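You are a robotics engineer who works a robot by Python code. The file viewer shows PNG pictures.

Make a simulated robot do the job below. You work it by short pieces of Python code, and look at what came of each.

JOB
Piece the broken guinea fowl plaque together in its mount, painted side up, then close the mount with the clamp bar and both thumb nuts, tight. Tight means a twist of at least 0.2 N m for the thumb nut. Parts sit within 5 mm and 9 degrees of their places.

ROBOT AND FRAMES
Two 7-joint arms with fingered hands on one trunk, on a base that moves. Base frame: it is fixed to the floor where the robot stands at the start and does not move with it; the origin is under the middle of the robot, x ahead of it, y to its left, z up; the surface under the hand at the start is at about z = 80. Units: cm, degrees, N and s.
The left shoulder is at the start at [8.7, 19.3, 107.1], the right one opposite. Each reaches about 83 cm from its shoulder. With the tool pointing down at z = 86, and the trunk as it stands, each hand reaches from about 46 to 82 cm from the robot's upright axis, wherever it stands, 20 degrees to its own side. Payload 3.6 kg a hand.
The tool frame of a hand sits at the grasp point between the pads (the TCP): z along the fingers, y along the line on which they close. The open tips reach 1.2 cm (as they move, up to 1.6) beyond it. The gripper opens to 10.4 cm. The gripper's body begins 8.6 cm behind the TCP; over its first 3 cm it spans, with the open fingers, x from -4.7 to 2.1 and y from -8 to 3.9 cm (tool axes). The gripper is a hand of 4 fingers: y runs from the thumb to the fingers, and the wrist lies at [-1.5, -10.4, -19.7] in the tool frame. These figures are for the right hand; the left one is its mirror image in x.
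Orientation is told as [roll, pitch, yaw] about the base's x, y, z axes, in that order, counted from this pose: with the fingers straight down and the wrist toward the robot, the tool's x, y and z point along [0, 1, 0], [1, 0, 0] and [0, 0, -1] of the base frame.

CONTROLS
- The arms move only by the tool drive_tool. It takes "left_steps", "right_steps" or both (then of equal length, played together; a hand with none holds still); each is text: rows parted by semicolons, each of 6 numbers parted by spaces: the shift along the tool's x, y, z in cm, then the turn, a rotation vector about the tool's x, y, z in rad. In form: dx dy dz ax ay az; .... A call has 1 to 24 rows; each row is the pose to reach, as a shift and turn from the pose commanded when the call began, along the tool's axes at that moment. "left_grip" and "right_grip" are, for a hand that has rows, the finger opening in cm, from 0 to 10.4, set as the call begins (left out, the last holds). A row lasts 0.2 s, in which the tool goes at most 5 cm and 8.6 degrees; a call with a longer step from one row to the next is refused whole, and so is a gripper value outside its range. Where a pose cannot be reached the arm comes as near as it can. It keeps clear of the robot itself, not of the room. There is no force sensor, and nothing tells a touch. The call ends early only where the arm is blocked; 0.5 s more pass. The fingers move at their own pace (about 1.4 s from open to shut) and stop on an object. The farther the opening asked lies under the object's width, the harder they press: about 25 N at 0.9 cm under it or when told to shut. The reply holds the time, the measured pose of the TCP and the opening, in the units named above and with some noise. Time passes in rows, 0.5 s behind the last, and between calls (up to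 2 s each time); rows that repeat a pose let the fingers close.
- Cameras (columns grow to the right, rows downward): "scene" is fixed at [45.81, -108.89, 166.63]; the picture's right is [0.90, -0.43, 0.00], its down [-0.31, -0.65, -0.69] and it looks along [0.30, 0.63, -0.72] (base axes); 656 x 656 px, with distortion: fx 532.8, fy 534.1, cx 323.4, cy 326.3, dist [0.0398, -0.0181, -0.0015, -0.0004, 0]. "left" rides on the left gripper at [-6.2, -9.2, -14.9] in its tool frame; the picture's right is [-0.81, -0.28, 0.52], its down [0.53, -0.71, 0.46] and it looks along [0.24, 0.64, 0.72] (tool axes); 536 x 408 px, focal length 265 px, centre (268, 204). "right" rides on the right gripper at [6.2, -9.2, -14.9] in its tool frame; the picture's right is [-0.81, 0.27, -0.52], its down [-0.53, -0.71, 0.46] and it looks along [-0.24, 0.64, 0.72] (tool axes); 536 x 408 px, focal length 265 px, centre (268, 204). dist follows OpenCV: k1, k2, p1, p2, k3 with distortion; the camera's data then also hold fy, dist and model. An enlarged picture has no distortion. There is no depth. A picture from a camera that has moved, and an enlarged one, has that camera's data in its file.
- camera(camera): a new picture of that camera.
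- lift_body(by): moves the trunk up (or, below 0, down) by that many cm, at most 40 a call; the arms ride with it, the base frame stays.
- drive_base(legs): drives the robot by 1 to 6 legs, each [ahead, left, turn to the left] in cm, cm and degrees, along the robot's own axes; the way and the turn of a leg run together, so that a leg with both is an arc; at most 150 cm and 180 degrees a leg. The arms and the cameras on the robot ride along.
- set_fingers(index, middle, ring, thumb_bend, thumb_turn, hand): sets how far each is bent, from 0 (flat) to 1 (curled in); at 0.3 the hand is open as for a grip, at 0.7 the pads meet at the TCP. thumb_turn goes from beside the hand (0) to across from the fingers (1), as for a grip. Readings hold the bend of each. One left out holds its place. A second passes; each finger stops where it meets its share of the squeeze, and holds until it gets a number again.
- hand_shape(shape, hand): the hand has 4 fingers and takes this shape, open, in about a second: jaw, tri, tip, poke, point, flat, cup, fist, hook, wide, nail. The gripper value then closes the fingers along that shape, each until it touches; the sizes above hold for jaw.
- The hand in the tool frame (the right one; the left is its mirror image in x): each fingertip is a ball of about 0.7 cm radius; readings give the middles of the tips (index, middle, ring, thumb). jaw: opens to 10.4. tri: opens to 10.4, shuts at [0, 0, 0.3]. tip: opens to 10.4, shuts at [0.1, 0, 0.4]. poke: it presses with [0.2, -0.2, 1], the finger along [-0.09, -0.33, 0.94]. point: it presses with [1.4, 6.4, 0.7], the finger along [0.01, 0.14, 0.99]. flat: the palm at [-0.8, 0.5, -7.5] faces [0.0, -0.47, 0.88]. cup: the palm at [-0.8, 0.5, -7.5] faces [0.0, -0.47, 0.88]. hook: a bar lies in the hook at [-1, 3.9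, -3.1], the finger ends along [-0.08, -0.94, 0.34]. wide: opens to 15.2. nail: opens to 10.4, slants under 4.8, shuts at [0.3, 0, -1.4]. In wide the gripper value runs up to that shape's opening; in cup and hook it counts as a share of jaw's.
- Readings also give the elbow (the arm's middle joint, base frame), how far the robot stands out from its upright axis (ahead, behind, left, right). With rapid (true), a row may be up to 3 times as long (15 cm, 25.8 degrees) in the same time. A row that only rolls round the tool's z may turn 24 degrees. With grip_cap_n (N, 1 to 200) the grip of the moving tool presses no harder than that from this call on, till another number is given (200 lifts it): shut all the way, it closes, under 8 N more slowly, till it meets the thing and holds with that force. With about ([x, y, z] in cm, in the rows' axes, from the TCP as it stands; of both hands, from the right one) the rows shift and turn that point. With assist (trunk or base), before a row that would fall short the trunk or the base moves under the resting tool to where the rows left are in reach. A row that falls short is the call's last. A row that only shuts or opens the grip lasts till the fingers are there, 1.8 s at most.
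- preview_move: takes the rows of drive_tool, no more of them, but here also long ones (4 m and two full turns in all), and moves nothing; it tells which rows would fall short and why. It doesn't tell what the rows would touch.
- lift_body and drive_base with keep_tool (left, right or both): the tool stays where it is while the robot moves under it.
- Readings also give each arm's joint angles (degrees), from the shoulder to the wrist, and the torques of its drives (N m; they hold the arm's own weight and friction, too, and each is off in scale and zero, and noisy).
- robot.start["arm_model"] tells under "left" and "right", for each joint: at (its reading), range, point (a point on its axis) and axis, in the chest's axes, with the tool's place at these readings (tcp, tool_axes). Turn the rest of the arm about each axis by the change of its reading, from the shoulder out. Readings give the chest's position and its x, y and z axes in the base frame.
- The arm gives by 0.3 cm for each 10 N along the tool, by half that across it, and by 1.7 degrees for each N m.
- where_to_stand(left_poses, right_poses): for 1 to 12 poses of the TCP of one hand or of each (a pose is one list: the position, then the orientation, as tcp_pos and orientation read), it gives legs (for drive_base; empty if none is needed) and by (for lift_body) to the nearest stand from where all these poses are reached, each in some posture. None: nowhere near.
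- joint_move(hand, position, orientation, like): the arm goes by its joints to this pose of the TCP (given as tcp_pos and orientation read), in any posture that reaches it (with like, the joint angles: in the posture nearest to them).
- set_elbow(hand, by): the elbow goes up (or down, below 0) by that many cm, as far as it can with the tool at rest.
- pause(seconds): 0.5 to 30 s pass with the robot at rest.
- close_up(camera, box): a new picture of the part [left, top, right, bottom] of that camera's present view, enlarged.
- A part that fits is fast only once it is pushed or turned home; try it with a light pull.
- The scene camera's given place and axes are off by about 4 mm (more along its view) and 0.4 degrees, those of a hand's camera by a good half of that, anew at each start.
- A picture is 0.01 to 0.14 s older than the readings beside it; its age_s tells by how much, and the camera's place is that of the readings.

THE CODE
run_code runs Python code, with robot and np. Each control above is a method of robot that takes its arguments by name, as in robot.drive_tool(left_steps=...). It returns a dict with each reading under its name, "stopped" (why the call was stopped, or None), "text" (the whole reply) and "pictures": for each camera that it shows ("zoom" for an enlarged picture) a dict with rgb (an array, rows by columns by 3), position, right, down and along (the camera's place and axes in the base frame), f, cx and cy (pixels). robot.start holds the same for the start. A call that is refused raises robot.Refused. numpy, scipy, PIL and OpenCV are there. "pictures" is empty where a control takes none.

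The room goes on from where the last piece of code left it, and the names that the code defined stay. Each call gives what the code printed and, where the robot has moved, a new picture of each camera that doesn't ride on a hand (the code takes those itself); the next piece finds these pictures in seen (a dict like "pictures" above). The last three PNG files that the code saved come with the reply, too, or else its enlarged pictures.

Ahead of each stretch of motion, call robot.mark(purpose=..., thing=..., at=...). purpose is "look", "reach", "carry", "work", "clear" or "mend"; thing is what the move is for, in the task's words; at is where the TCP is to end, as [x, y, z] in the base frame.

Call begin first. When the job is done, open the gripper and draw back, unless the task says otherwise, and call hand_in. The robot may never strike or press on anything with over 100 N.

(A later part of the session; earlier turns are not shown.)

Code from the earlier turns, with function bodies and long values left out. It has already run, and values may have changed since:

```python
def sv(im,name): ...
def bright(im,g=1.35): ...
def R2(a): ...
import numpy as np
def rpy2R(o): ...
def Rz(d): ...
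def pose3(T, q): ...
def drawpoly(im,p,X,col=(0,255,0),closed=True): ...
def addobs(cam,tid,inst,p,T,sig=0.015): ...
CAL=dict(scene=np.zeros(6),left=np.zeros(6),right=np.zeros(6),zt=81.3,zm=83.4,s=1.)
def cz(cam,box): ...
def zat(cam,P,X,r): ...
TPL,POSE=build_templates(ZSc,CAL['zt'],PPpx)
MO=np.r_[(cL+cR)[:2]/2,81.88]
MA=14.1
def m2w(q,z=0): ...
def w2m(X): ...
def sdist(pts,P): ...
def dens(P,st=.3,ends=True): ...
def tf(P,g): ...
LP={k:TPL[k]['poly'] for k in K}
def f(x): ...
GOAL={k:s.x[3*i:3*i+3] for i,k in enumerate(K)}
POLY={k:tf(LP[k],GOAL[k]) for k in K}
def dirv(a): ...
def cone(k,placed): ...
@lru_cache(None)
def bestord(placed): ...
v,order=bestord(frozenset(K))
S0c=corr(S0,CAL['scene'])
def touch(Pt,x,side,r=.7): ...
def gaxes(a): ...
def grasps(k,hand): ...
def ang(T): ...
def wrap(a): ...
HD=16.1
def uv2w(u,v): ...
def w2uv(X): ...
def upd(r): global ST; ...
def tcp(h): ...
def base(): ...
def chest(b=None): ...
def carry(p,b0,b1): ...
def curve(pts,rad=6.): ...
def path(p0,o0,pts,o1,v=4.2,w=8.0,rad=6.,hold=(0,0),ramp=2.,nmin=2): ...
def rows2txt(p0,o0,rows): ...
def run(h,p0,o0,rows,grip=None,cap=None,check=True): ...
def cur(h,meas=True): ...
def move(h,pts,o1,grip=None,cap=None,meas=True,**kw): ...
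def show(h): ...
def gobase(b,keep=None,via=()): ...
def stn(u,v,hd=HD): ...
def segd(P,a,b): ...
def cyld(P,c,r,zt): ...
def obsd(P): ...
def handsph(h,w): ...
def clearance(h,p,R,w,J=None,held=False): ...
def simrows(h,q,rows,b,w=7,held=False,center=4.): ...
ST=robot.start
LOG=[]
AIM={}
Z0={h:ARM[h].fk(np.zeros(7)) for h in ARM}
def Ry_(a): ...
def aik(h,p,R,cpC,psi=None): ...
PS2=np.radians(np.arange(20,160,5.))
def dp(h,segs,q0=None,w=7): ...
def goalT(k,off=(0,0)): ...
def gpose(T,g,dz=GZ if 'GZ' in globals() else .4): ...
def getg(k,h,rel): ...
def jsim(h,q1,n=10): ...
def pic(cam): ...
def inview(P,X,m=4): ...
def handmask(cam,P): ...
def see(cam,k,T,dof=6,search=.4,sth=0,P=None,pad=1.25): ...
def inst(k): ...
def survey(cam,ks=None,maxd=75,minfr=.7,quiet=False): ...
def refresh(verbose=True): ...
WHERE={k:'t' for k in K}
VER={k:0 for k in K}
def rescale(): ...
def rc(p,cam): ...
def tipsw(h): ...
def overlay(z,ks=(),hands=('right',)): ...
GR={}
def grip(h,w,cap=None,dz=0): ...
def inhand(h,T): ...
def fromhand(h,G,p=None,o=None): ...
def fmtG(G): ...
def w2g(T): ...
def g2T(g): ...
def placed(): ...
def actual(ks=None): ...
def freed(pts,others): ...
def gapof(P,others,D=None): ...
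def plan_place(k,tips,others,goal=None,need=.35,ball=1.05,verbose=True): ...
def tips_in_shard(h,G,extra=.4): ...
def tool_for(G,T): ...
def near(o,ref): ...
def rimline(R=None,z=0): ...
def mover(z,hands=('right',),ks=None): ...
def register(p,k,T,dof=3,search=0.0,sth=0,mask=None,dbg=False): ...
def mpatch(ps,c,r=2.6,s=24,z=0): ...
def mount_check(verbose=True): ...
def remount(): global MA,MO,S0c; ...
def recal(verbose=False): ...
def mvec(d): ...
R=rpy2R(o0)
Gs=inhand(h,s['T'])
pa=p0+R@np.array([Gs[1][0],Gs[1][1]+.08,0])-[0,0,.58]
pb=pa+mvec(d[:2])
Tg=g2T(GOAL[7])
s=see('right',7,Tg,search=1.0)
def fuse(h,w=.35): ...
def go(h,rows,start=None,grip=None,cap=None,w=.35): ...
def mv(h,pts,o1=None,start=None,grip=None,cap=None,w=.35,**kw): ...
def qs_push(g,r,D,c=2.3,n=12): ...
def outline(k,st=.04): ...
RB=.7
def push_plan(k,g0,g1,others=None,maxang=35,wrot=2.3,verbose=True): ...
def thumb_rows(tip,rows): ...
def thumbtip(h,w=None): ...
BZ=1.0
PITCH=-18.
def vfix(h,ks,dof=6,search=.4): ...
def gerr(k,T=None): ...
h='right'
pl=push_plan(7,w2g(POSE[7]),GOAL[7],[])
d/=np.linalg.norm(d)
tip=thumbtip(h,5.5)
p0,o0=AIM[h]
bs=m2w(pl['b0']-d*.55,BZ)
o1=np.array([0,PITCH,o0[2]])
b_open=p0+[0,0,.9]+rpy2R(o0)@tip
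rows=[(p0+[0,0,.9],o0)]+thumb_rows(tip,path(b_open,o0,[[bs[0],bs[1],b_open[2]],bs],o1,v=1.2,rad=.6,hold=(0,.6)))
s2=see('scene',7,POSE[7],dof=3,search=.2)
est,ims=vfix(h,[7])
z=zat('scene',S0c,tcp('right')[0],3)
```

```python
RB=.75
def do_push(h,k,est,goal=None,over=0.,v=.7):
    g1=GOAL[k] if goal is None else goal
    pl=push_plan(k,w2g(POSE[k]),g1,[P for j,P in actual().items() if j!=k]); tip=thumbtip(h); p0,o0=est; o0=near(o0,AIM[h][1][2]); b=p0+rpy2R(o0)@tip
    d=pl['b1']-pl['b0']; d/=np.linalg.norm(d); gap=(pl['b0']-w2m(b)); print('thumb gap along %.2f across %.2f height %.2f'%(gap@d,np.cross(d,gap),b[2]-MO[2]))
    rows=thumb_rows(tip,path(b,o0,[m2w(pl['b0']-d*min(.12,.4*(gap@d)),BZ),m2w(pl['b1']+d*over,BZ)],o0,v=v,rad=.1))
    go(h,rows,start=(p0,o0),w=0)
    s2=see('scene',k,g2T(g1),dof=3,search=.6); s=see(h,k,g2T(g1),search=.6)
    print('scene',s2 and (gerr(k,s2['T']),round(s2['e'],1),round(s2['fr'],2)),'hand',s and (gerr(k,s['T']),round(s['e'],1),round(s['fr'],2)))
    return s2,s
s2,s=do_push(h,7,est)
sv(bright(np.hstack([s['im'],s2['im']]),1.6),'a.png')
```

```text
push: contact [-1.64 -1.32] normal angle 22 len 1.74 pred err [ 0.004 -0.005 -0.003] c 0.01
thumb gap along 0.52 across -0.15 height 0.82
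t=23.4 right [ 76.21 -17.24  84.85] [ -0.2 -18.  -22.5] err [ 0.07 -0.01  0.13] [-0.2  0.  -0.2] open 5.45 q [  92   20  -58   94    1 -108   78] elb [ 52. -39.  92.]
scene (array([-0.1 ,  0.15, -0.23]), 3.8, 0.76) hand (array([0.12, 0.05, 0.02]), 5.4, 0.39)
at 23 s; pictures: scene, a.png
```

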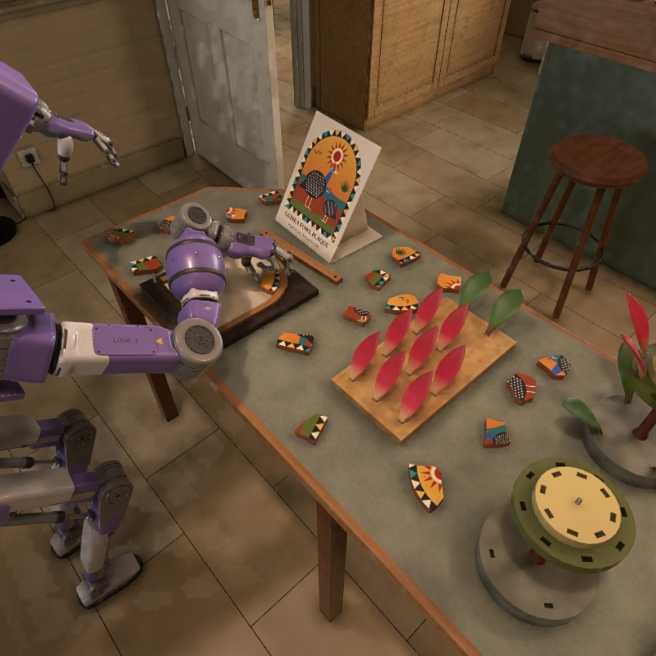

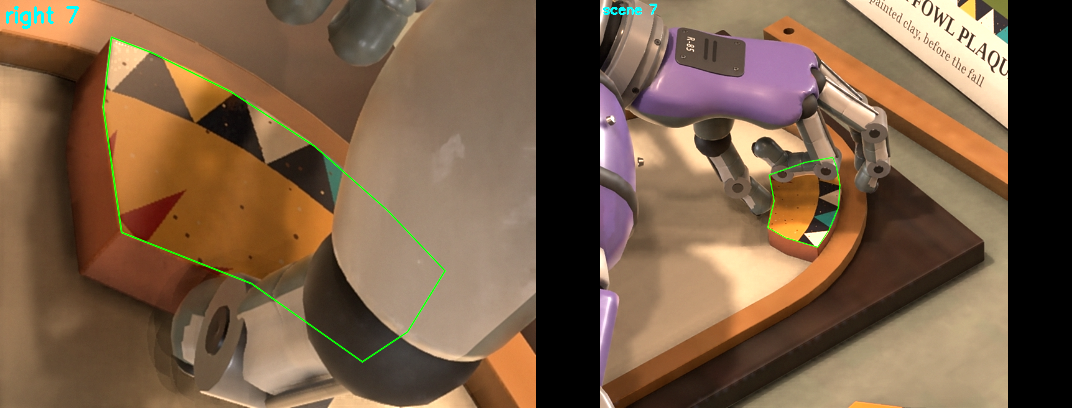

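```python
TH=1.45
src=open('ba.py').read().replace("(x[19]-x[18]-2.02)/.04","(x[19]-x[18]-2.06)/.04"); open('ba.py','w').write(src); exec(src)
VER[7]=3; addobs('right',ST['time'],inst(7),s['z'],s['T'],sig=.03); addobs('scene',0,inst(7),s2['z'],s2['T'],sig=.03); recal(True); print(gerr(7))
open('plan2.py','w').write('''
def finger_room(Tp,out,others):
    """Tp: ball centres (mount xy), out: outward unit vectors. spare room"""
    a=freed(Tp,others).min()-.8; b=freed(Tp+.2*out,[]).min()-.85
    c=min([sdist(Tp+.55*out,P).min()-.85 for P in others]+[9]); return min(a,b,c)
def plan_place(k,tips,others,goal=None,need=.35,room=.22,verbose=True,maxang=32):
    """straight push: returns the set-down offset"""
    g=GOAL[k] if goal is None else goal; P=tf(LP[k],g); D=dens(P,.35); Tp=tf(tips,g); ax=Tp[:2].mean(0)-Tp[2]; ax/=np.linalg.norm(ax); out=np.array([ax,ax,-ax])
    others=[Q for Q in others if sdist(D,Q).min()<7]
    key=(k,len(others),tuple(np.round(g,3)))
    if key not in CONE:
        cl=lambda o: gapof(P+o,others,D+o); c0=min(cl(np.zeros(2)),.04); A=np.arange(-90,91,2.5); ds=np.r_[.4,.8,1.2,np.arange(1.6,8.1,.4)]
        Cm=np.array([[cl(dirv(a)*d) for d in ds] for a in A]); Do,No=outline(k); Do=Do@R2(g[2]).T; No=No@R2(g[2]).T; na=[]
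        for a in A:
            m=(Do@dirv(a)>0); i=np.where(m,np.abs(np.cross(Do,dirv(a))),9).argmin(); js=(i+np.arange(-4,5))%len(Do); na.append(np.degrees(np.arccos(np.clip(No[js]@dirv(a),-1,1))).max())
        CONE[key]=(A,ds,Cm,c0,np.array(na))
    A,ds,Cm,c0,na=CONE[key]; best=None
    for i,a in enumerate(A):
        for d in np.arange(.8,8,.15):
            if Cm[i][ds<=max(d,.4)].min()<c0-.03 or g[1]+dirv(a)[1]*d<-2.2: break
            if np.interp(d,ds,Cm[i])<need or finger_room(Tp+dirv(a)*d,out,others)<room: continue
            c=d*.5-6*min(Cm[i][2],.4)+max(0,na[i]-20)*.06+max(0,na[i]-maxang)*.15
            if best is None or c<best['c']: best=dict(c=c,off=dirv(a)*d,a=a,d=d,gap=np.interp(d,ds,Cm[i]),side=Cm[i][2],na=na[i])
            break
    if verbose and best: print('set-down: dir %.0f dist %.2f gap %.2f side %.2f normal %.0f'%(best['a'],best['d'],best['gap'],best['side'],best['na']))
    return best
def gtips(g,extra=.45):
    ex,ey=gaxes(g['a']); y=g['wmax']/2+.7+extra; return np.array([g['p']+.9*ex+y*ey,g['p']-.9*ex+y*ey,g['p']-y*ey])
LEGS=[uv2w(49,-81.5),uv2w(49.5,7.2)]
def base_ok(b):
    for L in LEGS:
        q=(L-b[:2])@Rz(b[2])[:2,:2]; 
        if np.hypot(max(q[0]-23,0),max(abs(q[1])-18,0))<3.2+4: return False
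    for c in ([5,14],[5,-14]):
        if w2uv(b[:2]+Rz(b[2])[:2,:2]@c)[0]>40.5: return False
    return True
def static(h,p,o,b,w=7,held=False):
    cc=chest(b); R=rpy2R(o); r=aik(h,p,R,cc,PS2[::2])
    if r is None: return -99
    q,mg,E,Wc=r; mg=np.minimum(mg,(q[...,3]-20))[:2].max(0); best=-99; J=np.zeros((7,3)); J[5]=Wc; J[1]=cc[1]@Z0[h][2][1]+cc[0]
    sc=np.minimum(mg,28)-np.maximum(0,np.degrees(PS2[::2])-90)*.15-np.where(E[:,2]<91,50,0)
    for i in np.argsort(-sc)[:3]:
        if sc[i]<=best: break
        J[3]=E[i]; best=max(best,min(sc[i],clearance(h,p,R,w,J,held)[0]*14))
    return best
def options(k,h,cmax=22,assume=None):
    oth=[POLY[j] for j in assume] if assume is not None else list(actual([j for j in placed() if j!=k]).values()); out=[]
    gs=GR[k,h]; cs={g['a']:g['c'] for g in gs}
    for g in gs:
        if g['c']>cmax or g['c']>min(cs.get(wrap(g['a']+d),99) for d in(-5,5,-10,10)): continue
        pl=plan_place(k,gtips(g),oth,verbose=False)
        if pl is None: continue
        pp,yp=gpose(POSE[k],g); pq,yq=gpose(goalT(k,pl['off']),g); hc=min(clearance(h,pp+[0,0,z],rpy2R([0,0,yp]),g['wmax']+2)[0] for z in (0,4,8))
        out.append(dict(g=g,pl=pl,pp=pp,yp=yp,pq=pq,yq=yq,hc=hc))
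        print('a=%4d c=%2.0f w=%.1f | pick yaw(rel) %4.0f hand clear %.1f | place yaw %4.0f push dir %3.0f dist %.1f gap %.2f side %.2f normal %2.0f'%(wrap(g['a']-90),g['c'],g['w'],wrap(yp-HD),hc,wrap(yq-HD),pl['a'],pl['d'],pl['gap'],pl['side'],pl['na']))
    return out
def stations(h,poses,us,vs,hds=(HD,),ref=None,top=4,w=7):
    res=[]
    for hd in hds:
        for u in us:
            for v in vs:
                b=stn(u,v,hd)
                if not base_ok(b): continue
                m=99
                for p,o in poses:
                    m=min(m,static(h,p,o,b,w))
                    if m<0: break
                if m>0: res.append((min(m,20)-(0 if ref is None else .06*np.linalg.norm(b[:2]-ref[:2])+.04*abs(hd-ref[2])),m,u,v,hd))
    res.sort(reverse=True); return [(round(float(m)),u,v,hd) for _,m,u,v,hd in res[:top]]
''')
CONE={}; exec(open('plan2.py').read())
for i,k in enumerate(order[1:],1):
    print('--',k,w2uv(POSE[k][1]).round()); options(k,'left' if k<=5 else 'right',assume=order[:i],cmax=25 if k in(14,15,16) else 22)
CONE={}
```

```text
push dir  12 dist 4.6 gap 1.21 side 0.37 normal 14
a=  65 c= 4 w=5.0 | pick yaw(rel) -121 hand clear 0.9 | place yaw   63 push dir  15 dist 4.6 gap 1.40 side 0.32 normal 12
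-- 12 [100. -65.]
a= 160 c= 9 w=5.4 | pick yaw(rel)  118 hand clear -0.2 | place yaw  158 push dir   8 dist 3.2 gap 1.12 side 0.42 normal 21
a=-100 c=14 w=4.6 | pick yaw(rel) -142 hand clear 0.7 | place yaw -102 push dir  42 dist 3.1 gap 1.57 side 0.62 normal 10
a= -15 c= 6 w=5.4 | pick yaw(rel)  -57 hand clear -0.5 | place yaw  -17 push dir  18 dist 3.2 gap 1.57 side 0.61 normal 15
a=  80 c=12 w=4.7 | pick yaw(rel)   38 hand clear 0.5 | place yaw   78 push dir  45 dist 3.4 gap 1.63 side 0.58 normal 13
-- 3 [79. -8.]
a= 155 c= 8 w=5.1 | pick yaw(rel) -138 hand clear 8.0 | place yaw  153 push dir  15 dist 4.6 gap 1.74 side 0.36 normal 32
a=-110 c=11 w=5.4 | pick yaw(rel)  -43 hand clear 5.6 | place yaw -112 push dir  15 dist 4.7 gap 1.82 side 0.36 normal 32
a= -35 c= 7 w=5.0 | pick yaw(rel)   32 hand clear 9.6 | place yaw  -37 push dir  15 dist 4.7 gap 1.82 side 0.36 normal 32
a=  65 c=16 w=5.4 | pick yaw(rel)  132 hand clear 5.4 | place yaw   63 push dir  40 dist 4.4 gap 1.01 side 0.27 normal 31
-- 6 [ 61. -55.]
a= 100 c=12 w=4.1 | pick yaw(rel) -139 hand clear 9.1 | place yaw   98 push dir  48 dist 3.5 gap 1.80 side 0.55 normal 10
a= 165 c=12 w=7.4 | pick yaw(rel)  -74 hand clear 6.4 | place yaw  163 push dir  22 dist 3.1 gap 1.37 side 0.66 normal 13
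a=-175 c=10 w=7.5 | pick yaw(rel)  -54 hand clear 7.2 | place yaw -177 push dir  10 dist 2.9 gap 0.71 side 0.41 normal  0
a= -80 c=10 w=4.2 | pick yaw(rel)   41 hand clear 9.7 | place yaw  -82 push dir  48 dist 3.2 gap 1.60 side 0.55 normal 10
a= -10 c=10 w=7.4 | pick yaw(rel)  111 hand clear 5.8 | place yaw  -12 push dir  10 dist 3.1 gap 0.73 side 0.41 normal  0
-- 2 [63.  1.]
a=  90 c=14 w=4.6 | pick yaw(rel)   91 hand clear 21.7 | place yaw   89 push dir  48 dist 4.9 gap 2.02 side 0.40 normal 21
a=-160 c= 8 w=5.9 | pick yaw(rel) -159 hand clear 23.3 | place yaw -161 push dir  32 dist 3.7 gap 1.17 side 0.41 normal  6
a= -90 c=10 w=4.7 | pick yaw(rel)  -89 hand clear 23.5 | place yaw  -91 push dir  48 dist 5.0 gap 2.11 side 0.40 normal 21
a=  -5 c=20 w=5.5 | pick yaw(rel)   -4 hand clear 23.4 | place yaw   -6 push dir  32 dist 4.6 gap 1.52 side 0.41 normal  6
-- 17 [ 96. -96.]
a= 150 c=12 w=4.9 | pick yaw(rel)  -18 hand clear 1.2 | place yaw  148 push dir  40 dist 3.8 gap 1.65 side 0.45 normal 10
a=-135 c=12 w=5.2 | pick yaw(rel)   57 hand clear -10.3 | place yaw -137 push dir  40 dist 3.1 gap 1.24 side 0.45 normal 10
a=-115 c=17 w=4.9 | pick yaw(rel)   77 hand clear -10.5 | place yaw -117 push dir  42 dist 4.1 gap 1.66 side 0.41 normal  7
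a= -30 c=12 w=5.1 | pick yaw(rel)  162 hand clear -0.8 | place yaw  -32 push dir  30 dist 4.6 gap 2.53 side 0.58 normal 20
a=  30 c=20 w=5.3 | pick yaw(rel) -138 hand clear 1.5 | place yaw   28 push dir  30 dist 3.7 gap 1.96 side 0.58 normal 20
a=  60 c=21 w=4.9 | pick yaw(rel) -108 hand clear 1.1 | place yaw   58 push dir  42 dist 4.4 gap 1.81 side 0.41 normal  7
a=  75 c=18 w=5.0 | pick yaw(rel)  -93 hand clear 0.7 | place yaw   73 push dir  42 dist 3.8 gap 1.51 side 0.41 normal  7
-- 10 [100. -51.]
a=-170 c=15 w=5.9 | pick yaw(rel)  178 hand clear 5.9 | place yaw -172 push dir  -5 dist 2.9 gap 0.41 side 0.26 normal 18
a=  10 c=13 w=5.9 | pick yaw(rel)   -2 hand clear 2.1 | place yaw    8 push dir  -2 dist 4.6 gap 0.36 side 0.21 normal 16
-- 15 [ 74. -98.]
a= 145 c=18 w=5.2 | pick yaw(rel) -146 hand clear 3.3 | place yaw  143 push dir -15 dist 3.2 gap 1.07 side 0.43 normal 10
a=-115 c=17 w=3.8 | pick yaw(rel)  -46 hand clear 2.7 | place yaw -117 push dir -15 dist 3.5 gap 1.19 side 0.43 normal 10
a= -30 c=15 w=5.1 | pick yaw(rel)   39 hand clear -1.4 | place yaw  -32 push dir -15 dist 3.2 gap 1.07 side 0.43 normal 10
a=  65 c=16 w=3.8 | pick yaw(rel)  134 hand clear -4.5 | place yaw   63 push dir  15 dist 3.8 gap 2.22 side 0.67 normal 20
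-- 16 [ 86. -95.]
a= 105 c=18 w=6.7 | pick yaw(rel) -125 hand clear 1.0 | place yaw  103 push dir -15 dist 2.3 gap 1.27 side 0.45 normal  8
a= 155 c=17 w=5.3 | pick yaw(rel)  -75 hand clear 1.3 | place yaw  153 push dir -18 dist 3.1 gap 1.85 side 0.40 normal 10
a=-170 c=18 w=5.0 | pick yaw(rel)  -40 hand clear 1.9 | place yaw -172 push dir  10 dist 3.1 gap 2.07 side 0.75 normal 17
a=-110 c=12 w=6.7 | pick yaw(rel)   20 hand clear 1.7 | place yaw -112 push dir  -2 dist 2.6 gap 1.77 side 0.69 normal  5
a= -60 c=21 w=6.1 | pick yaw(rel)   70 hand clear -6.6 | place yaw  -62 push dir -15 dist 3.8 gap 2.57 side 0.45 normal  8
a= -30 c=13 w=5.2 | pick yaw(rel)  100 hand clear -8.7 | place yaw  -32 push dir -15 dist 3.2 gap 2.05 side 0.45 normal  8
a=  10 c=18 w=5.0 | pick yaw(rel)  140 hand clear -6.0 | place yaw    8 push dir   0 dist 3.4 gap 2.52 side 0.73 normal  7
a=  30 c=17 w=5.6 | pick yaw(rel)  160 hand clear -4.3 | place yaw   28 push dir  10 dist 3.1 gap 2.07 side 0.75 normal 17
-- 4 [91. -8.]
a= 170 c= 7 w=6.0 | pick yaw(rel)  -21 hand clear 5.1 | place yaw  168 push dir  -5 dist 2.8 gap 0.41 side 0.18 normal  8
a=   5 c= 9 w=5.9 | pick yaw(rel)  174 hand clear 0.1 | place yaw    3 push dir  -2 dist 6.1 gap 0.44 side 0.22 normal 10
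-- 8 [ 76. -58.]
a= 165 c=13 w=3.5 | pick yaw(rel) -156 hand clear 7.3 | place yaw  163 push dir   2 dist 3.1 gap 1.13 side 0.37 normal 31
a=-115 c=15 w=5.5 | pick yaw(rel)  -76 hand clear 4.5 | place yaw -117 push dir   2 dist 4.0 gap 1.60 side 0.37 normal 31
a= -20 c=11 w=3.5 | pick yaw(rel)   19 hand clear 5.9 | place yaw  -22 push dir   2 dist 3.7 gap 1.43 side 0.37 normal 31
a=  70 c= 9 w=5.7 | pick yaw(rel)  109 hand clear 3.9 | place yaw   68 push dir   2 dist 4.6 gap 2.03 side 0.37 normal 31
-- 9 [ 89. -53.]
a=  95 c=17 w=5.4 | pick yaw(rel) -164 hand clear 2.1 | place yaw   93 push dir  -8 dist 4.0 gap 0.70 side 0.34 normal  7
a= 175 c= 7 w=4.7 | pick yaw(rel)  -84 hand clear -0.6 | place yaw  173 push dir  -8 dist 2.9 gap 0.56 side 0.34 normal  7
a=-110 c=20 w=5.4 | pick yaw(rel)   -9 hand clear 10.0 | place yaw -112 push dir  -8 dist 4.1 gap 0.72 side 0.34 normal  7
a= -85 c= 5 w=5.5 | pick yaw(rel)   16 hand clear 8.9 | place yaw  -87 push dir -10 dist 4.6 gap 0.98 side 0.29 normal 10
a=  -5 c= 7 w=4.8 | pick yaw(rel)   96 hand clear 5.8 | place yaw   -7 push dir  -8 dist 3.5 gap 0.64 side 0.34 normal  7
a=  75 c=18 w=5.2 | pick yaw(rel)  176 hand clear 4.8 | place yaw   73 push dir  -8 dist 3.7 gap 0.66 side 0.34 normal  7
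-- 5 [ 50. -10.]
a=-180 c= 7 w=6.9 | pick yaw(rel)  166 hand clear 27.9 | place yaw  179 push dir   8 dist 2.8 gap 0.54 side 0.33 normal  8
a=-100 c=12 w=4.8 | pick yaw(rel) -114 hand clear 33.5 | place yaw -101 push dir  10 dist 5.3 gap 1.10 side 0.30 normal 10
a=   0 c= 8 w=6.9 | pick yaw(rel)  -14 hand clear 30.5 | place yaw   -1 push dir   8 dist 2.9 gap 0.56 side 0.33 normal  8
a=  80 c=14 w=4.8 | pick yaw(rel)   66 hand clear 34.5 | place yaw   79 push dir  20 dist 6.1 gap 2.25 side 0.11 normal 20
-- 1 [51.  5.]
a= 170 c=10 w=4.4 | pick yaw(rel)   25 hand clear 37.0 | place yaw  169 push dir   8 dist 3.1 gap 1.08 side 0.43 normal  7
a= -95 c= 8 w=5.5 | pick yaw(rel)  120 hand clear 31.5 | place yaw  -96 push dir  58 dist 3.1 gap 1.03 side 0.38 normal 20
a= -10 c=10 w=4.5 | pick yaw(rel) -155 hand clear 34.2 | place yaw  -11 push dir   8 dist 3.1 gap 1.08 side 0.43 normal  7
a=  75 c= 7 w=5.4 | pick yaw(rel)  -70 hand clear 35.6 | place yaw   74 push dir  58 dist 3.1 gap 1.03 side 0.38 normal 20
-- 13 [ 49. -74.]
a=  90 c=12 w=5.4 | pick yaw(rel) -156 hand clear 4.3 | place yaw   89 push dir   2 dist 3.8 gap 0.61 side 0.15 normal  3
a= 170 c=11 w=3.6 | pick yaw(rel)  -76 hand clear 7.4 | place yaw  169 push dir   2 dist 3.2 gap 0.46 side 0.15 normal  3
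a= -95 c=16 w=5.4 | pick yaw(rel)   19 hand clear 3.4 | place yaw  -96 push dir   2 dist 3.1 gap 0.42 side 0.15 normal  3
a= -15 c=15 w=3.6 | pick yaw(rel)   99 hand clear 6.1 | place yaw  -16 push dir   2 dist 3.5 gap 0.54 side 0.15 normal  3
at 23 s; pictures: none, as the robot has not moved
```

```python
print(gerr(7),CAL['zt'],CAL['zm'])
op=options(14,'right',cmax=27); print(); options(11,'right',assume=[7,14])
for o_ in op:
    print(wrap(o_['g']['a']-90),'pick',stations('right',[(o_['pp'],[0,0,o_['yp']]),(o_['pp']+[0,0,8],[0,0,o_['yp']])],range(0,31,6),range(-80,-44,6),ref=base(),top=3),
      'place',stations('right',[(o_['pq'],[0,0,o_['yq']]),(o_['pq']+[0,0,5],[0,0,o_['yq']])],range(4,33,4),range(-42,-5,6),ref=base(),top=3))
```

```text
[-0.04  0.13 -0.12] 81.55018253324468 83.62326137899844
a= 175 c=15 w=5.0 | pick yaw(rel)  -37 hand clear 5.3 | place yaw  173 push dir -40 dist 3.7 gap 0.67 side 0.34 normal 30
a=-145 c=25 w=6.0 | pick yaw(rel)    3 hand clear 5.8 | place yaw -147 push dir -32 dist 3.8 gap 1.04 side 0.18 normal 23
a= -90 c=23 w=7.8 | pick yaw(rel)   58 hand clear -1.3 | place yaw  -92 push dir -22 dist 5.0 gap 1.01 side -0.02 normal 13
a= -10 c=14 w=5.0 | pick yaw(rel)  138 hand clear -1.1 | place yaw  -12 push dir -40 dist 4.3 gap 0.62 side 0.34 normal 30
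a=  25 c=19 w=5.9 | pick yaw(rel)  173 hand clear 3.5 | place yaw   23 push dir -32 dist 4.1 gap 1.13 side 0.18 normal 23
a=  40 c=22 w=6.3 | pick yaw(rel) -172 hand clear 4.2 | place yaw   38 push dir -28 dist 4.6 gap 0.98 side 0.08 normal 18

a=-110 c=10 w=5.0 | pick yaw(rel)   64 hand clear 1.1 | place yaw -112 push dir  12 dist 4.6 gap 1.21 side 0.37 normal 14
a=  65 c= 4 w=5.0 | pick yaw(rel) -121 hand clear 0.9 | place yaw   63 push dir  15 dist 4.6 gap 1.40 side 0.32 normal 12
175 pick [(28, 6, -50, 16.1), (28, 0, -50, 16.1), (22, 12, -50, 16.1)] place [(20, 24, -24, 16.1), (22, 24, -30, 16.1), (20, 24, -36, 16.1)]
-145 pick [(28, 6, -50, 16.1), (28, 0, -50, 16.1), (28, 12, -50, 16.1)] place [(18, 32, -30, 16.1), (16, 32, -24, 16.1), (15, 28, -24, 16.1)]
-90 pick [] place [(12, 4, -12, 16.1), (12, 12, -18, 16.1), (11, 8, -12, 16.1)]
-10 pick [] place [(28, 4, -24, 16.1), (26, 8, -24, 16.1), (28, 4, -18, 16.1)]
25 pick [(13, 12, -74, 16.1), (11, 12, -80, 16.1), (10, 18, -68, 16.1)] place [(28, 4, -24, 16.1), (28, 8, -24, 16.1), (28, 4, -18, 16.1)]
40 pick [(14, 18, -80, 16.1), (12, 12, -80, 16.1), (11, 18, -74, 16.1)] place [(28, 4, -24, 16.1), (28, 8, -24, 16.1), (28, 4, -18, 16.1)]
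at 23 s; pictures: none, as the robot has not moved
```

```python
def ride(p,o,b0,b1,held,n=5):
    out=[]
    for t in np.linspace(0,1,n+1)[1:]:
        b=b0+t*(b1-b0); out.append(([(carry(p,b0,b),np.array(o,float)+[0,0,b[2]-b0[2]])],b,held))
    return out
def rep(r):
    if r is None: print('  infeasible'); return
    print('  cost %.0f margin %.0f clear %.1f %s psi %s'%(r['cost'],r['margin'],r['clear'][0],r['clear'][1],r['psi'][::max(1,len(r['psi'])//14)].round().astype(int).tolist()),'end q',r['q'][-1].round().astype(int).tolist())
def Y(y,pit=0.): return np.array([0,pit,y],float)
Z=np.array([0,0,1.])
o_=op[0]; g=o_['g']; pp,yp,pq,yq=o_['pp'],o_['yp'],o_['pq'],o_['yq']; h='right'
b0=base(); p0,o0=AIM[h]; q0=np.array(ST['right_joint angles'])
for b1,b2 in ((stn(8,-56),stn(24,-28)),(stn(10,-62),stn(24,-26))):
  hov=carry(pp+Z*7,b1,b0); oh=Y(yp+b0[2]-b1[2])
  A_=path(p0,o0,[p0+[-.3,.3,5],hov+Z*1,hov],oh,hold=(3,0))
  segs=[(A_,b0,False)]+ride(hov,oh,b0,b1,False); B_=path(pp+Z*7,Y(yp),[pp],Y(yp)); segs+=[(B_,b1,False)]
  rep(dp(h,segs,q0))
  for yq2,ym in ((yq%360,60),(yq%360-360,-80)):
    hov2=pq+Z*9; hm=carry(hov2,b2,b1)
    C_=path(pp,Y(yp),[pp+Z*9,hm],Y(yq2),hold=(4,0)); D_=path(hov2,Y(yq2),[pq],Y(yq2))+path(pq,Y(yq2),[pq+Z*1.3],Y(yq2,18))
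    print(yq2,hm.round(),len(C_)); rep(dp(h,segs+[(C_,b1,True)]+ride(hm,Y(yq2),b1,b2,True)+[(D_,b2,True)],q0))
```

```text
cost 24 margin 9 clear 3.7 petal psi [75, 85, 90, 90, 90, 90, 85, 85, 85, 85, 85, 85, 85, 85, 85, 85, 85, 85, 85, 85] end q [62, 79, -33, 121, 43, -80, 76]
189.54286396047064 [ 65. -40.  93.] 30
  cost 57 margin 9 clear 3.7 petal psi [75, 90, 85, 85, 85, 85, 85, 85, 85, 85, 85, 95, 110, 110, 110, 105, 105] end q [136, 19, -104, 100, 118, -80, -99]
-170.45713603952936 [ 65. -40.  93.] 22
  infeasible
  cost 31 margin 9 clear 4.8 petal psi [75, 90, 95, 95, 95, 95, 90, 90, 90, 90, 90, 90, 90, 90, 90, 90, 90, 90, 90] end q [96, 79, -72, 130, 43, -86, 91]
189.54286396047064 [ 69. -47.  93.] 30
  cost 72 margin 9 clear 3.8 board psi [75, 95, 90, 90, 90, 85, 85, 85, 85, 85, 85, 100, 110, 110, 110, 105] end q [136, 23, -105, 102, 118, -80, -100]
-170.45713603952936 [ 69. -47.  93.] 22
  infeasible
at 23 s; pictures: none, as the robot has not moved
```

```python
def prev(h,seq):
    """seq of (p,o,base): previewed in the robot's present frame"""
    b0=base(); p0,o0=AIM[h]; rows=[(carry(p,b,b0),np.array(o,float)+[0,0,b0[2]-b[2]]) for p,o,b in seq]
    t=robot.preview_move(**{h+'_steps':rows2txt(p0,o0,rows)})['text']; print('  preview:',t[:500] if not t.startswith('every') else 'ok'); return t.startswith('every')
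def thin(rows,b,n): idx=np.unique(np.linspace(0,len(rows)-1,n+1).round().astype(int)[1:]); return [(rows[i][0],rows[i][1],b) for i in idx]
def mark(pu,th,p): robot.mark(purpose=pu,thing=th,at=[round(float(x),1) for x in p])
NAME={7:'plaque shard (upper right arch)',14:'plaque shard (top of the arch)',11:'plaque shard (upper left arch)',12:'plaque shard (left of the sun)',3:"plaque shard (big bird's head)",6:'plaque shard (left edge)',2:"plaque shard (big bird's back)",17:"plaque shard (big bird's neck)",10:'plaque shard (plant)',15:"plaque shard (small bird's neck)",16:"plaque shard (big bird's belly)",4:'plaque shard (right edge)',8:"plaque shard (small bird's legs)",9:'plaque shard (bottom right corner)',5:'plaque shard (bottom left corner)',1:"plaque shard (big bird's feet)",13:'plaque shard (bottom middle)'}
b1,b2=stn(8,-56),stn(24,-28); yq2=yq%360
hov=carry(pp+Z*7,b1,b0); oh=Y(yp+b0[2]-b1[2]); A_=path(p0,o0,[p0+[-.5,.4,5],hov+Z*1,hov],oh,hold=(3,0))
hm=carry(pq+Z*9,b2,b1); C_=path(pp,Y(yp),[pp+Z*9,hm],Y(yq2),hold=(4,0))
ok=prev(h,thin(A_,b0,4)+[(pp,Y(yp),b1)]+thin(C_,b1,12)+[(pq,Y(yq2),b2),(pq+Z*1.3,Y(yq2,18),b2)])
if ok:
    mark('reach',NAME[14],pp)
    go(h,A_,grip=g['wmax']+2.2); gobase(b1); fuse(h,.5)
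    ims=survey(h,minfr=.55)+survey('scene',[7],minfr=.6); survey('left'); recal(True); print(gerr(7)); sv(pic(h)['rgb'],'a.png')
```

```text
preview: ok
t=26.0 right [ 68.07 -46.59  88.27] [  0.4   0.1 -20.9] err [ 0.06  0.06 -0.18] [ 0.4  0.1 -0.1] open 7.74 q [ 59  73 -15 122  48 -94  67] elb [ 39. -64. 100.]
t=29.5 base [ 23.59 -52.2   16.3 ] uv [  8.2 -56.7] aim [ 23.2 -51.6  16.1]
right 14(0.06,0.04,dz-0.05,0.0|0.89) 15?(0.03,0.04,dz0.05,-0.4|0.56) 16(0.01,0.02,dz-0.13,-0.1|0.83)
scene 7(0.00,-0.02,dz-0.31,-0.2|0.95)
left 2?(-0.10,-0.04,dz0.17,0.2|0.43) 6(-0.07,-0.07,dz0.10,0.0|0.83) 7(-0.06,-0.09,dz-0.01,0.0|0.98) 8?(-0.06,-0.05,dz-0.12,-0.1|0.66) 9?(-0.05,-0.05,dz0.02,0.1|0.66) 10?(-0.04,-0.02,dz-0.42,-0.0|0.63) 11(-0.05,-0.05,dz-0.05,-0.1|0.74) 12(-0.04,-0.04,dz-0.45,-0.2|0.83)
scene [-0.333 -0.448  0.094  0.293  0.118 -0.241] +- [0.13 0.13 0.18 0.02 0.06 0.05]
left [ 0.043  0.084  0.08  -0.146  0.048 -0.271] +- [0.12 0.11 0.13 0.06 0.09 0.07]
right [ 0.077 -0.044  0.036 -0.051 -0.091 -0.003] +- [0.11 0.11 0.12 0.07 0.07 0.07]
zt,zm,s [81.5281 83.6123  0.9999] [0.149 0.149 0.002] rms 0.21 worst 0.8 noise rms [0.043 0.065 0.024 0.01  0.018 0.032]
[-0.03  0.13 -0.21]
at 30 s; pictures: scene, a.png
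```

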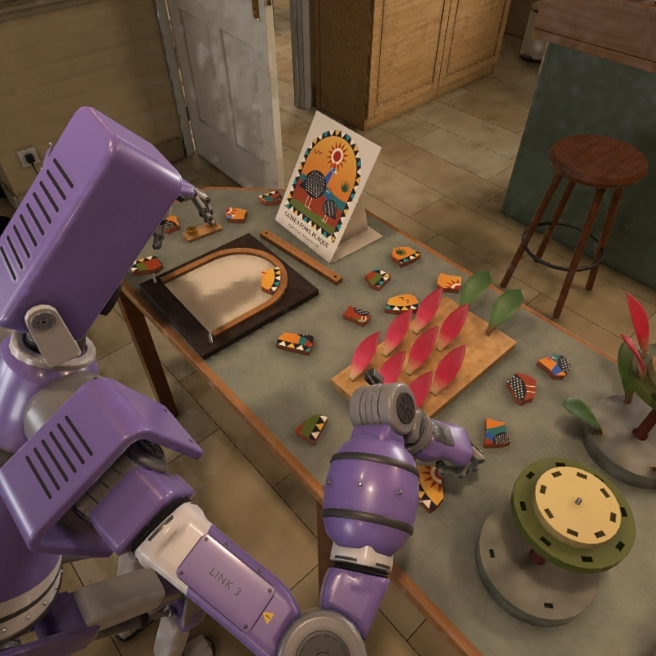

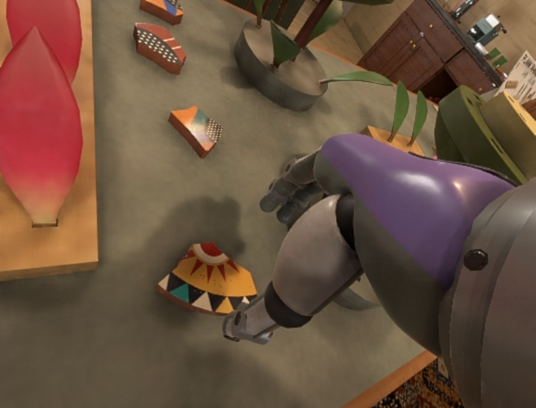

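```python
FL1=cz('right',[190,0,400,160]); sv(FL1['rgb'],'b.png')
open('pick.py','w').write('''
HOLD={}
def pick(h,k,g,cap=10,dz=0,pre=True):
    pp,yp=gpose(POSE[k],g); pp[2]+=dz; o=near(Y(yp),AIM[h][1][2])
    if pre and AIM[h][0][2]-pp[2]>3: mv(h,[pp+Z*3.5,pp+Z*2],o,v=2.5,rad=2)
    s=see(h,k,POSE[k]); d=POSE[k][1]-s['T'][1]; da=wrap(ang(s['T'])-ang(POSE[k])); print('  shard seen off by',(-d).round(2),round(da,1),round(s['e'],1),round(s['fr'],2))
    if np.linalg.norm(d)>.6 or abs(da)>3 or s['fr']<.3: sv(overlay(pic(h),[k],(h,)),'a.png'); raise RuntimeError('shard not where expected')
    addobs(h,ST['time'],inst(k),s['z'],s['T'],sig=.03)
    p,oc=cur(h); d[2]*=.5; est=(p+d,oc); mv(h,[pp],o,start=est,v=1.2,w=0)
    s=see(h,k,POSE[k]); G0=inhand(h,s['T']); want=inhand_nom(g); print('  open:',fmtG(G0),'wanted',want.round(2),round(s['e'],1),round(s['fr'],2))
    if np.linalg.norm(G0[1][:2]-want)>.55: sv(overlay(pic(h),[k],(h,)),'a.png'); raise RuntimeError('hand not centred')
    grip(h,0,cap=cap)
    s=see(h,k,fromhand(h,G0),search=.6,sth=10); G=inhand(h,s['T']); print('  held:',fmtG(G),round(s['e'],1),round(s['fr'],2),'width',round(g['w'],2))
    WHERE[k]='h'; HOLD[h]=dict(k=k,g=g,G=G,G0=G0); sv(bright(s['im'],1.4),'a.png'); return G
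def inhand_nom(g): ex,ey=gaxes(g['a']); return -np.array([g['p']@ex,g['p']@ey])
def look_held(h):
    H=HOLD[h]; s=see(h,H['k'],fromhand(h,H['G']),search=.4); G=inhand(h,s['T']); print('  held:',fmtG(G),round(s['e'],1),round(s['fr'],2),'open',ST[h+'_opening']); return G,s
''')
exec(open('pick.py').read())
G=pick(h,14,g)
```

```text
t=30.6 right [ 80.47 -76.87  83.14] [  0.3   0.1 -20.8] err [-0.21 -0.45 -0.29] [ 0.3  0.1 -0.2] open 7.74 q [ 52  73 -16 122  42 -88  70] elb [ 50. -95.  98.]
  shard seen off by [-0.1   0.05  0.08] 0.2 4.1 0.69
t=31.9 right [ 80.67 -76.04  81.69] [ -0.2   0.1 -20.8] err [-0.05  0.03  0.04] [-0.   0.2 -0.3] open 7.74 q [ 52  70 -18 122  39 -89  71] elb [ 51. -95.  97.]
  open: pos [-0.33 -0.01  0.04] tilt [-0.1 -0.5] yaw 95.2 wanted [-0.   -0.05] 3.8 0.59
t=33.6 right [ 80.66 -76.08  81.7 ] [ -0.2   0.1 -20.8] err [-0.06 -0.01  0.05] [-0.   0.2 -0.3] open 4.67 q [ 52  70 -18 122  39 -89  70] elb [ 51. -95.  97.]
[[0.72, 2.89, 0.42], [-0.92, 2.63, 0.37], [-2.53, -0.72, -5.57], [0.01, -3.35, 0.28]]
  held: pos [-0.29 -0.45  0.06] tilt [-0.3 -0.5] yaw 98.0 4.0 0.5 width 5.03
at 34 s; pictures: scene, b.png, a.png
```

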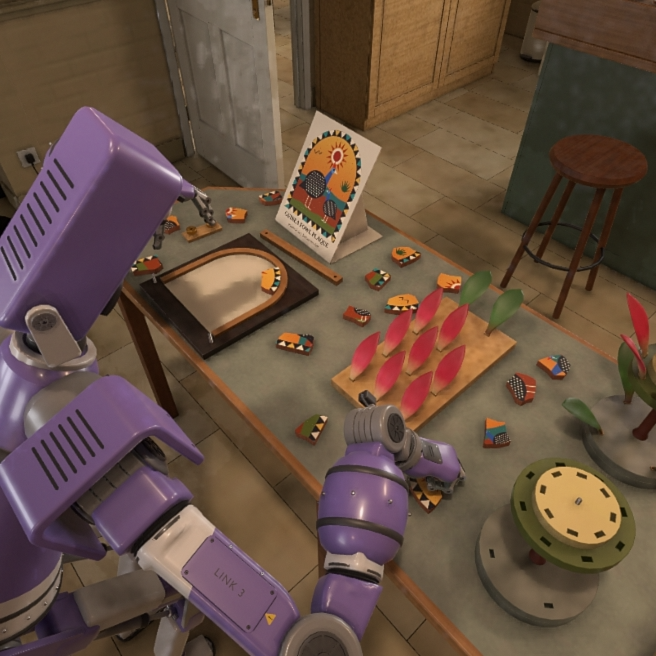

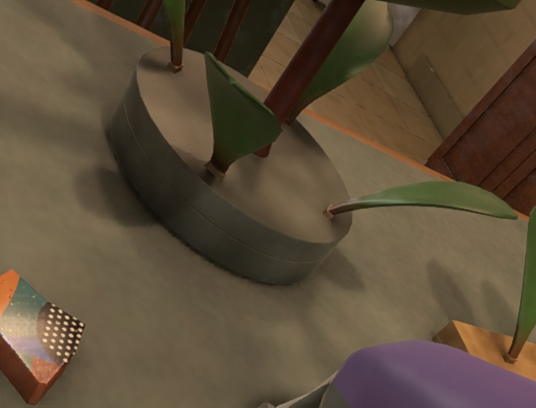

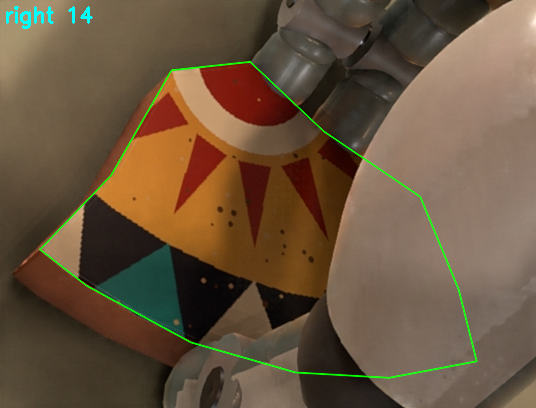

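```python
for L in LOG[-6:]: print(L['time'],L['robot x, y, heading'],L['chest position'],L['chest axes'][0])
fuse(h,.5)
def setdown_pose(h,k,verbose=True,**kw):
    H=HOLD[h]; G=H['G']; w=max(H['g']['wmax'],ST[h+'_opening']+.3)+.7+2*abs(np.mean([np.mean(np.array(ST[h+'_fingertips'])[:2,1]),ST[h+'_fingertips'][3][1]])); y=w/2+.78
    t=np.array([[.88,y,.35],[-.88,y,.35],[0,-y,.3]]); tips=((t-G[1])@G[0])[:,:2]
    pl=plan_place(k,tips,list(actual().values()),verbose=verbose,**kw); T=g2T(GOAL[k]+np.r_[pl['off'],0]); pq,oq=tool_for(G,T); H.update(w=w,T=T,pl=pl); return pq,oq
pq,oq=setdown_pose(h,14); oq=near(oq,190); print(pq,oq,HOLD[h]['w'])
b1=base(); p0,o0=AIM[h]; oq[:2]=0
hm=carry(pq+Z*8,b2,b1); C_=path(p0,o0,[p0+Z*9,hm],oq+[0,0,b1[2]-b2[2]],hold=(4,0))
rep(dp(h,[(C_,b1,True)]+ride(hm,C_[-1][1],b1,b2,True),np.array(ST['right_joint angles'])))
if prev(h,thin(C_,b1,14)+[(pq,oq,b2)]):
    mark('carry',NAME[14],pq); go(h,C_); G2,s=look_held(h); sv(s['im'],'a.png')
```

```text
23.4 [10.66, -21.64, 15.9] [17.31, -19.7, 108.13] [0.7942, 0.2275, -0.5634]
26.0 [10.67, -21.63, 15.9] [17.21, -19.88, 108.27] [0.7952, 0.2279, -0.5618]
29.5 [23.59, -52.2, 16.3] [29.82, -50.58, 108.23] [0.7947, 0.23, -0.5618]
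30.6 [23.6, -52.22, 16.3] [29.85, -50.39, 108.25] [0.7946, 0.2302, -0.5618]
31.9 [23.6, -52.22, 16.3] [29.85, -50.39, 108.25] [0.7946, 0.2302, -0.5618]
33.6 [23.6, -52.22, 16.3] [29.85, -50.39, 108.25] [0.7946, 0.2302, -0.5618]
set-down: dir -40 dist 3.20 gap 0.69 side 0.35 normal 30
[72.39898509 -9.5380932  83.66491407] [ -0.27027424   0.49989618 186.57044358] 6.742906205065269
  cost 27 margin 18 clear 3.5 board psi [75, 80, 80, 80, 80, 80, 80, 80, 80, 80, 85, 90, 95, 105, 105, 105, 105] end q [138, 17, -103, 83, 140, -95, -108]
  preview: ok
t=40.3 right [ 65.06 -41.45  91.45] [  0.2   0.  186.8] err [-0.08 -0.08 -0.21] [0.2 0.  0. ] open 4.53 q [ 120   17  -77   83  122 -108  -95] elb [ 68. -66. 106.]
  held: pos [ 3.04 -1.84  0.08] tilt [-0.1 -0.3] yaw 75.6 11.8 0.27 open 4.53
at 40 s; pictures: scene, a.png
```

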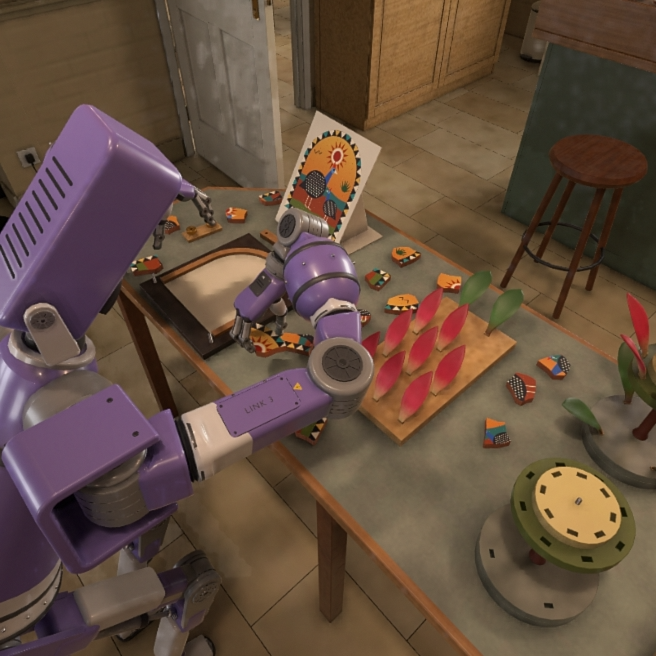

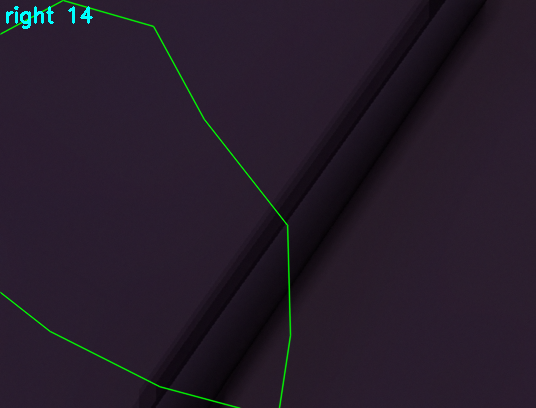

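```python
def held_scene(h,dof=3):
    H=HOLD[h]; s=see('scene',H['k'],fromhand(h,H['G']),search=.6,sth=5,dof=dof)
    if s: print('  held (scene):',fmtG(inhand(h,s['T'])),round(s['e'],1),round(s['fr'],2))
    return s
s=held_scene(h)
gobase(b2); fuse(h,.6)
mv(h,[pq+Z*4,pq+Z*2],oq,v=2.5,rad=2)
s=held_scene(h); sv(pic(h)['rgb'],'b.png'); z=zat('scene',S0c,m2w([0,18],2),7); im=mover(z); drawpoly(im,z,pose3(fromhand(h,HOLD[h]['G']),LP[14]),(255,0,255)); sv(im,'a.png')
```

```text
held (scene): pos [-0.14 -0.21  0.06] tilt [-0.3 -0.5] yaw 97.8 4.0 0.78
t=43.5 base [ 30.6  -20.44  15.4 ] uv [ 23.7 -28.1] aim [ 30.8 -20.2  16.1]
t=44.8 right [72.51 -9.33 85.59] [2.000e-01 1.000e-01 1.867e+02] err [ 0.11  0.21 -0.07] [0.2 0.1 0.1] open 4.46 q [ 117   17  -84   82  119 -103 -101] elb [ 75. -35. 104.]
  held (scene): pos [-0.08 -1.68  0.07] tilt [-0.3 -0.5] yaw 97.6 16.3 0.41
at 45 s; pictures: scene, b.png, a.png
```

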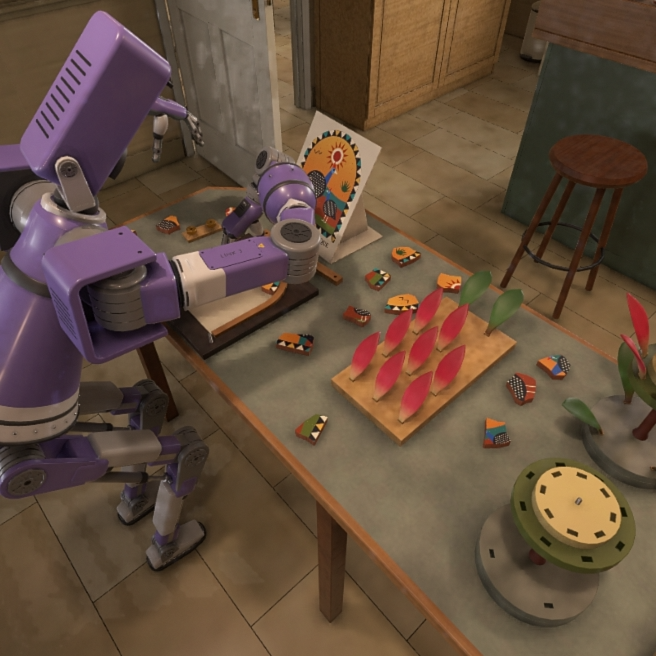

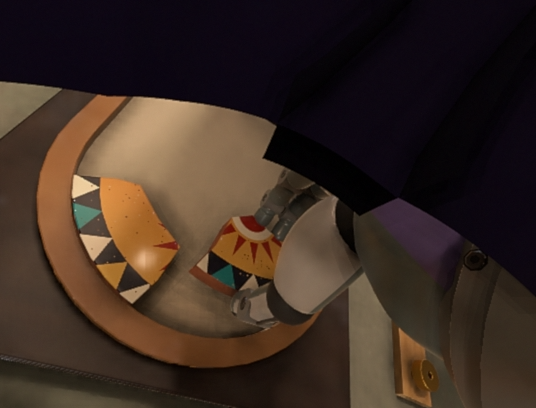

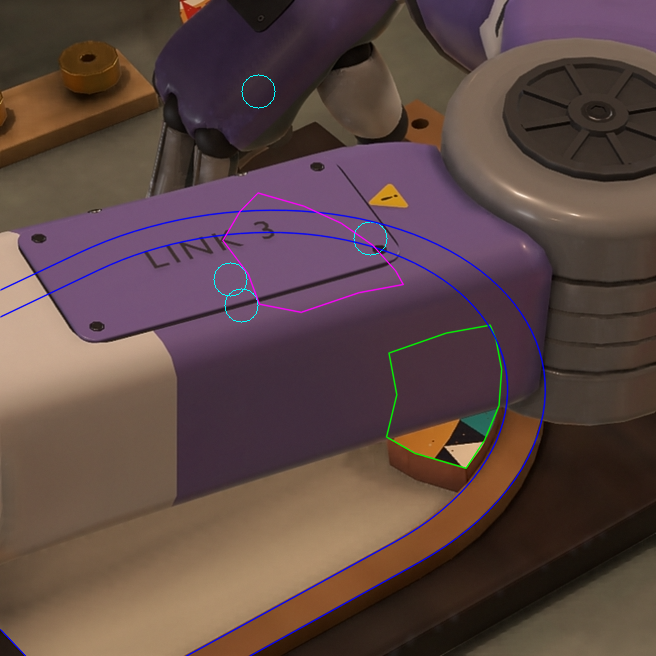

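```python
G,s=look_held(h); est,ims=vfix(h,[7]); print('visual - aim',(est[0]-AIM[h][0]).round(2))
HOLD[h]['G']=G; pq,oq=setdown_pose(h,14); oq=near(oq,190); print(pq,oq,HOLD[h]['w'],ST['right_fingertips'])
sv(bright(np.hstack([s['im']]+ims),1.4),'a.png'); sv(mover(cz(h,[30,90,340,390])),'b.png')
```

```text
held: pos [-0.06 -0.3   0.14] tilt [-1.7  0.2] yaw 97.9 3.4 0.5 open 4.46
  fix 7 [-0.03  0.12 -0.09] -0.1 3.8 0.73
visual - aim [ 0.04  0.26 -0.14]
set-down: dir -40 dist 3.65 gap 0.68 side 0.35 normal 30
[72.12024791 -9.10323558 83.74743003] [ -1.65531897  -0.21165431 186.65561273] 6.777906205065268 [[0.84, 2.91, 0.36], [-0.93, 2.56, 0.4], [-2.55, -0.44, -6.63], [-0.06, -3.36, 0.32]]
at 45 s; pictures: a.png, b.png
```

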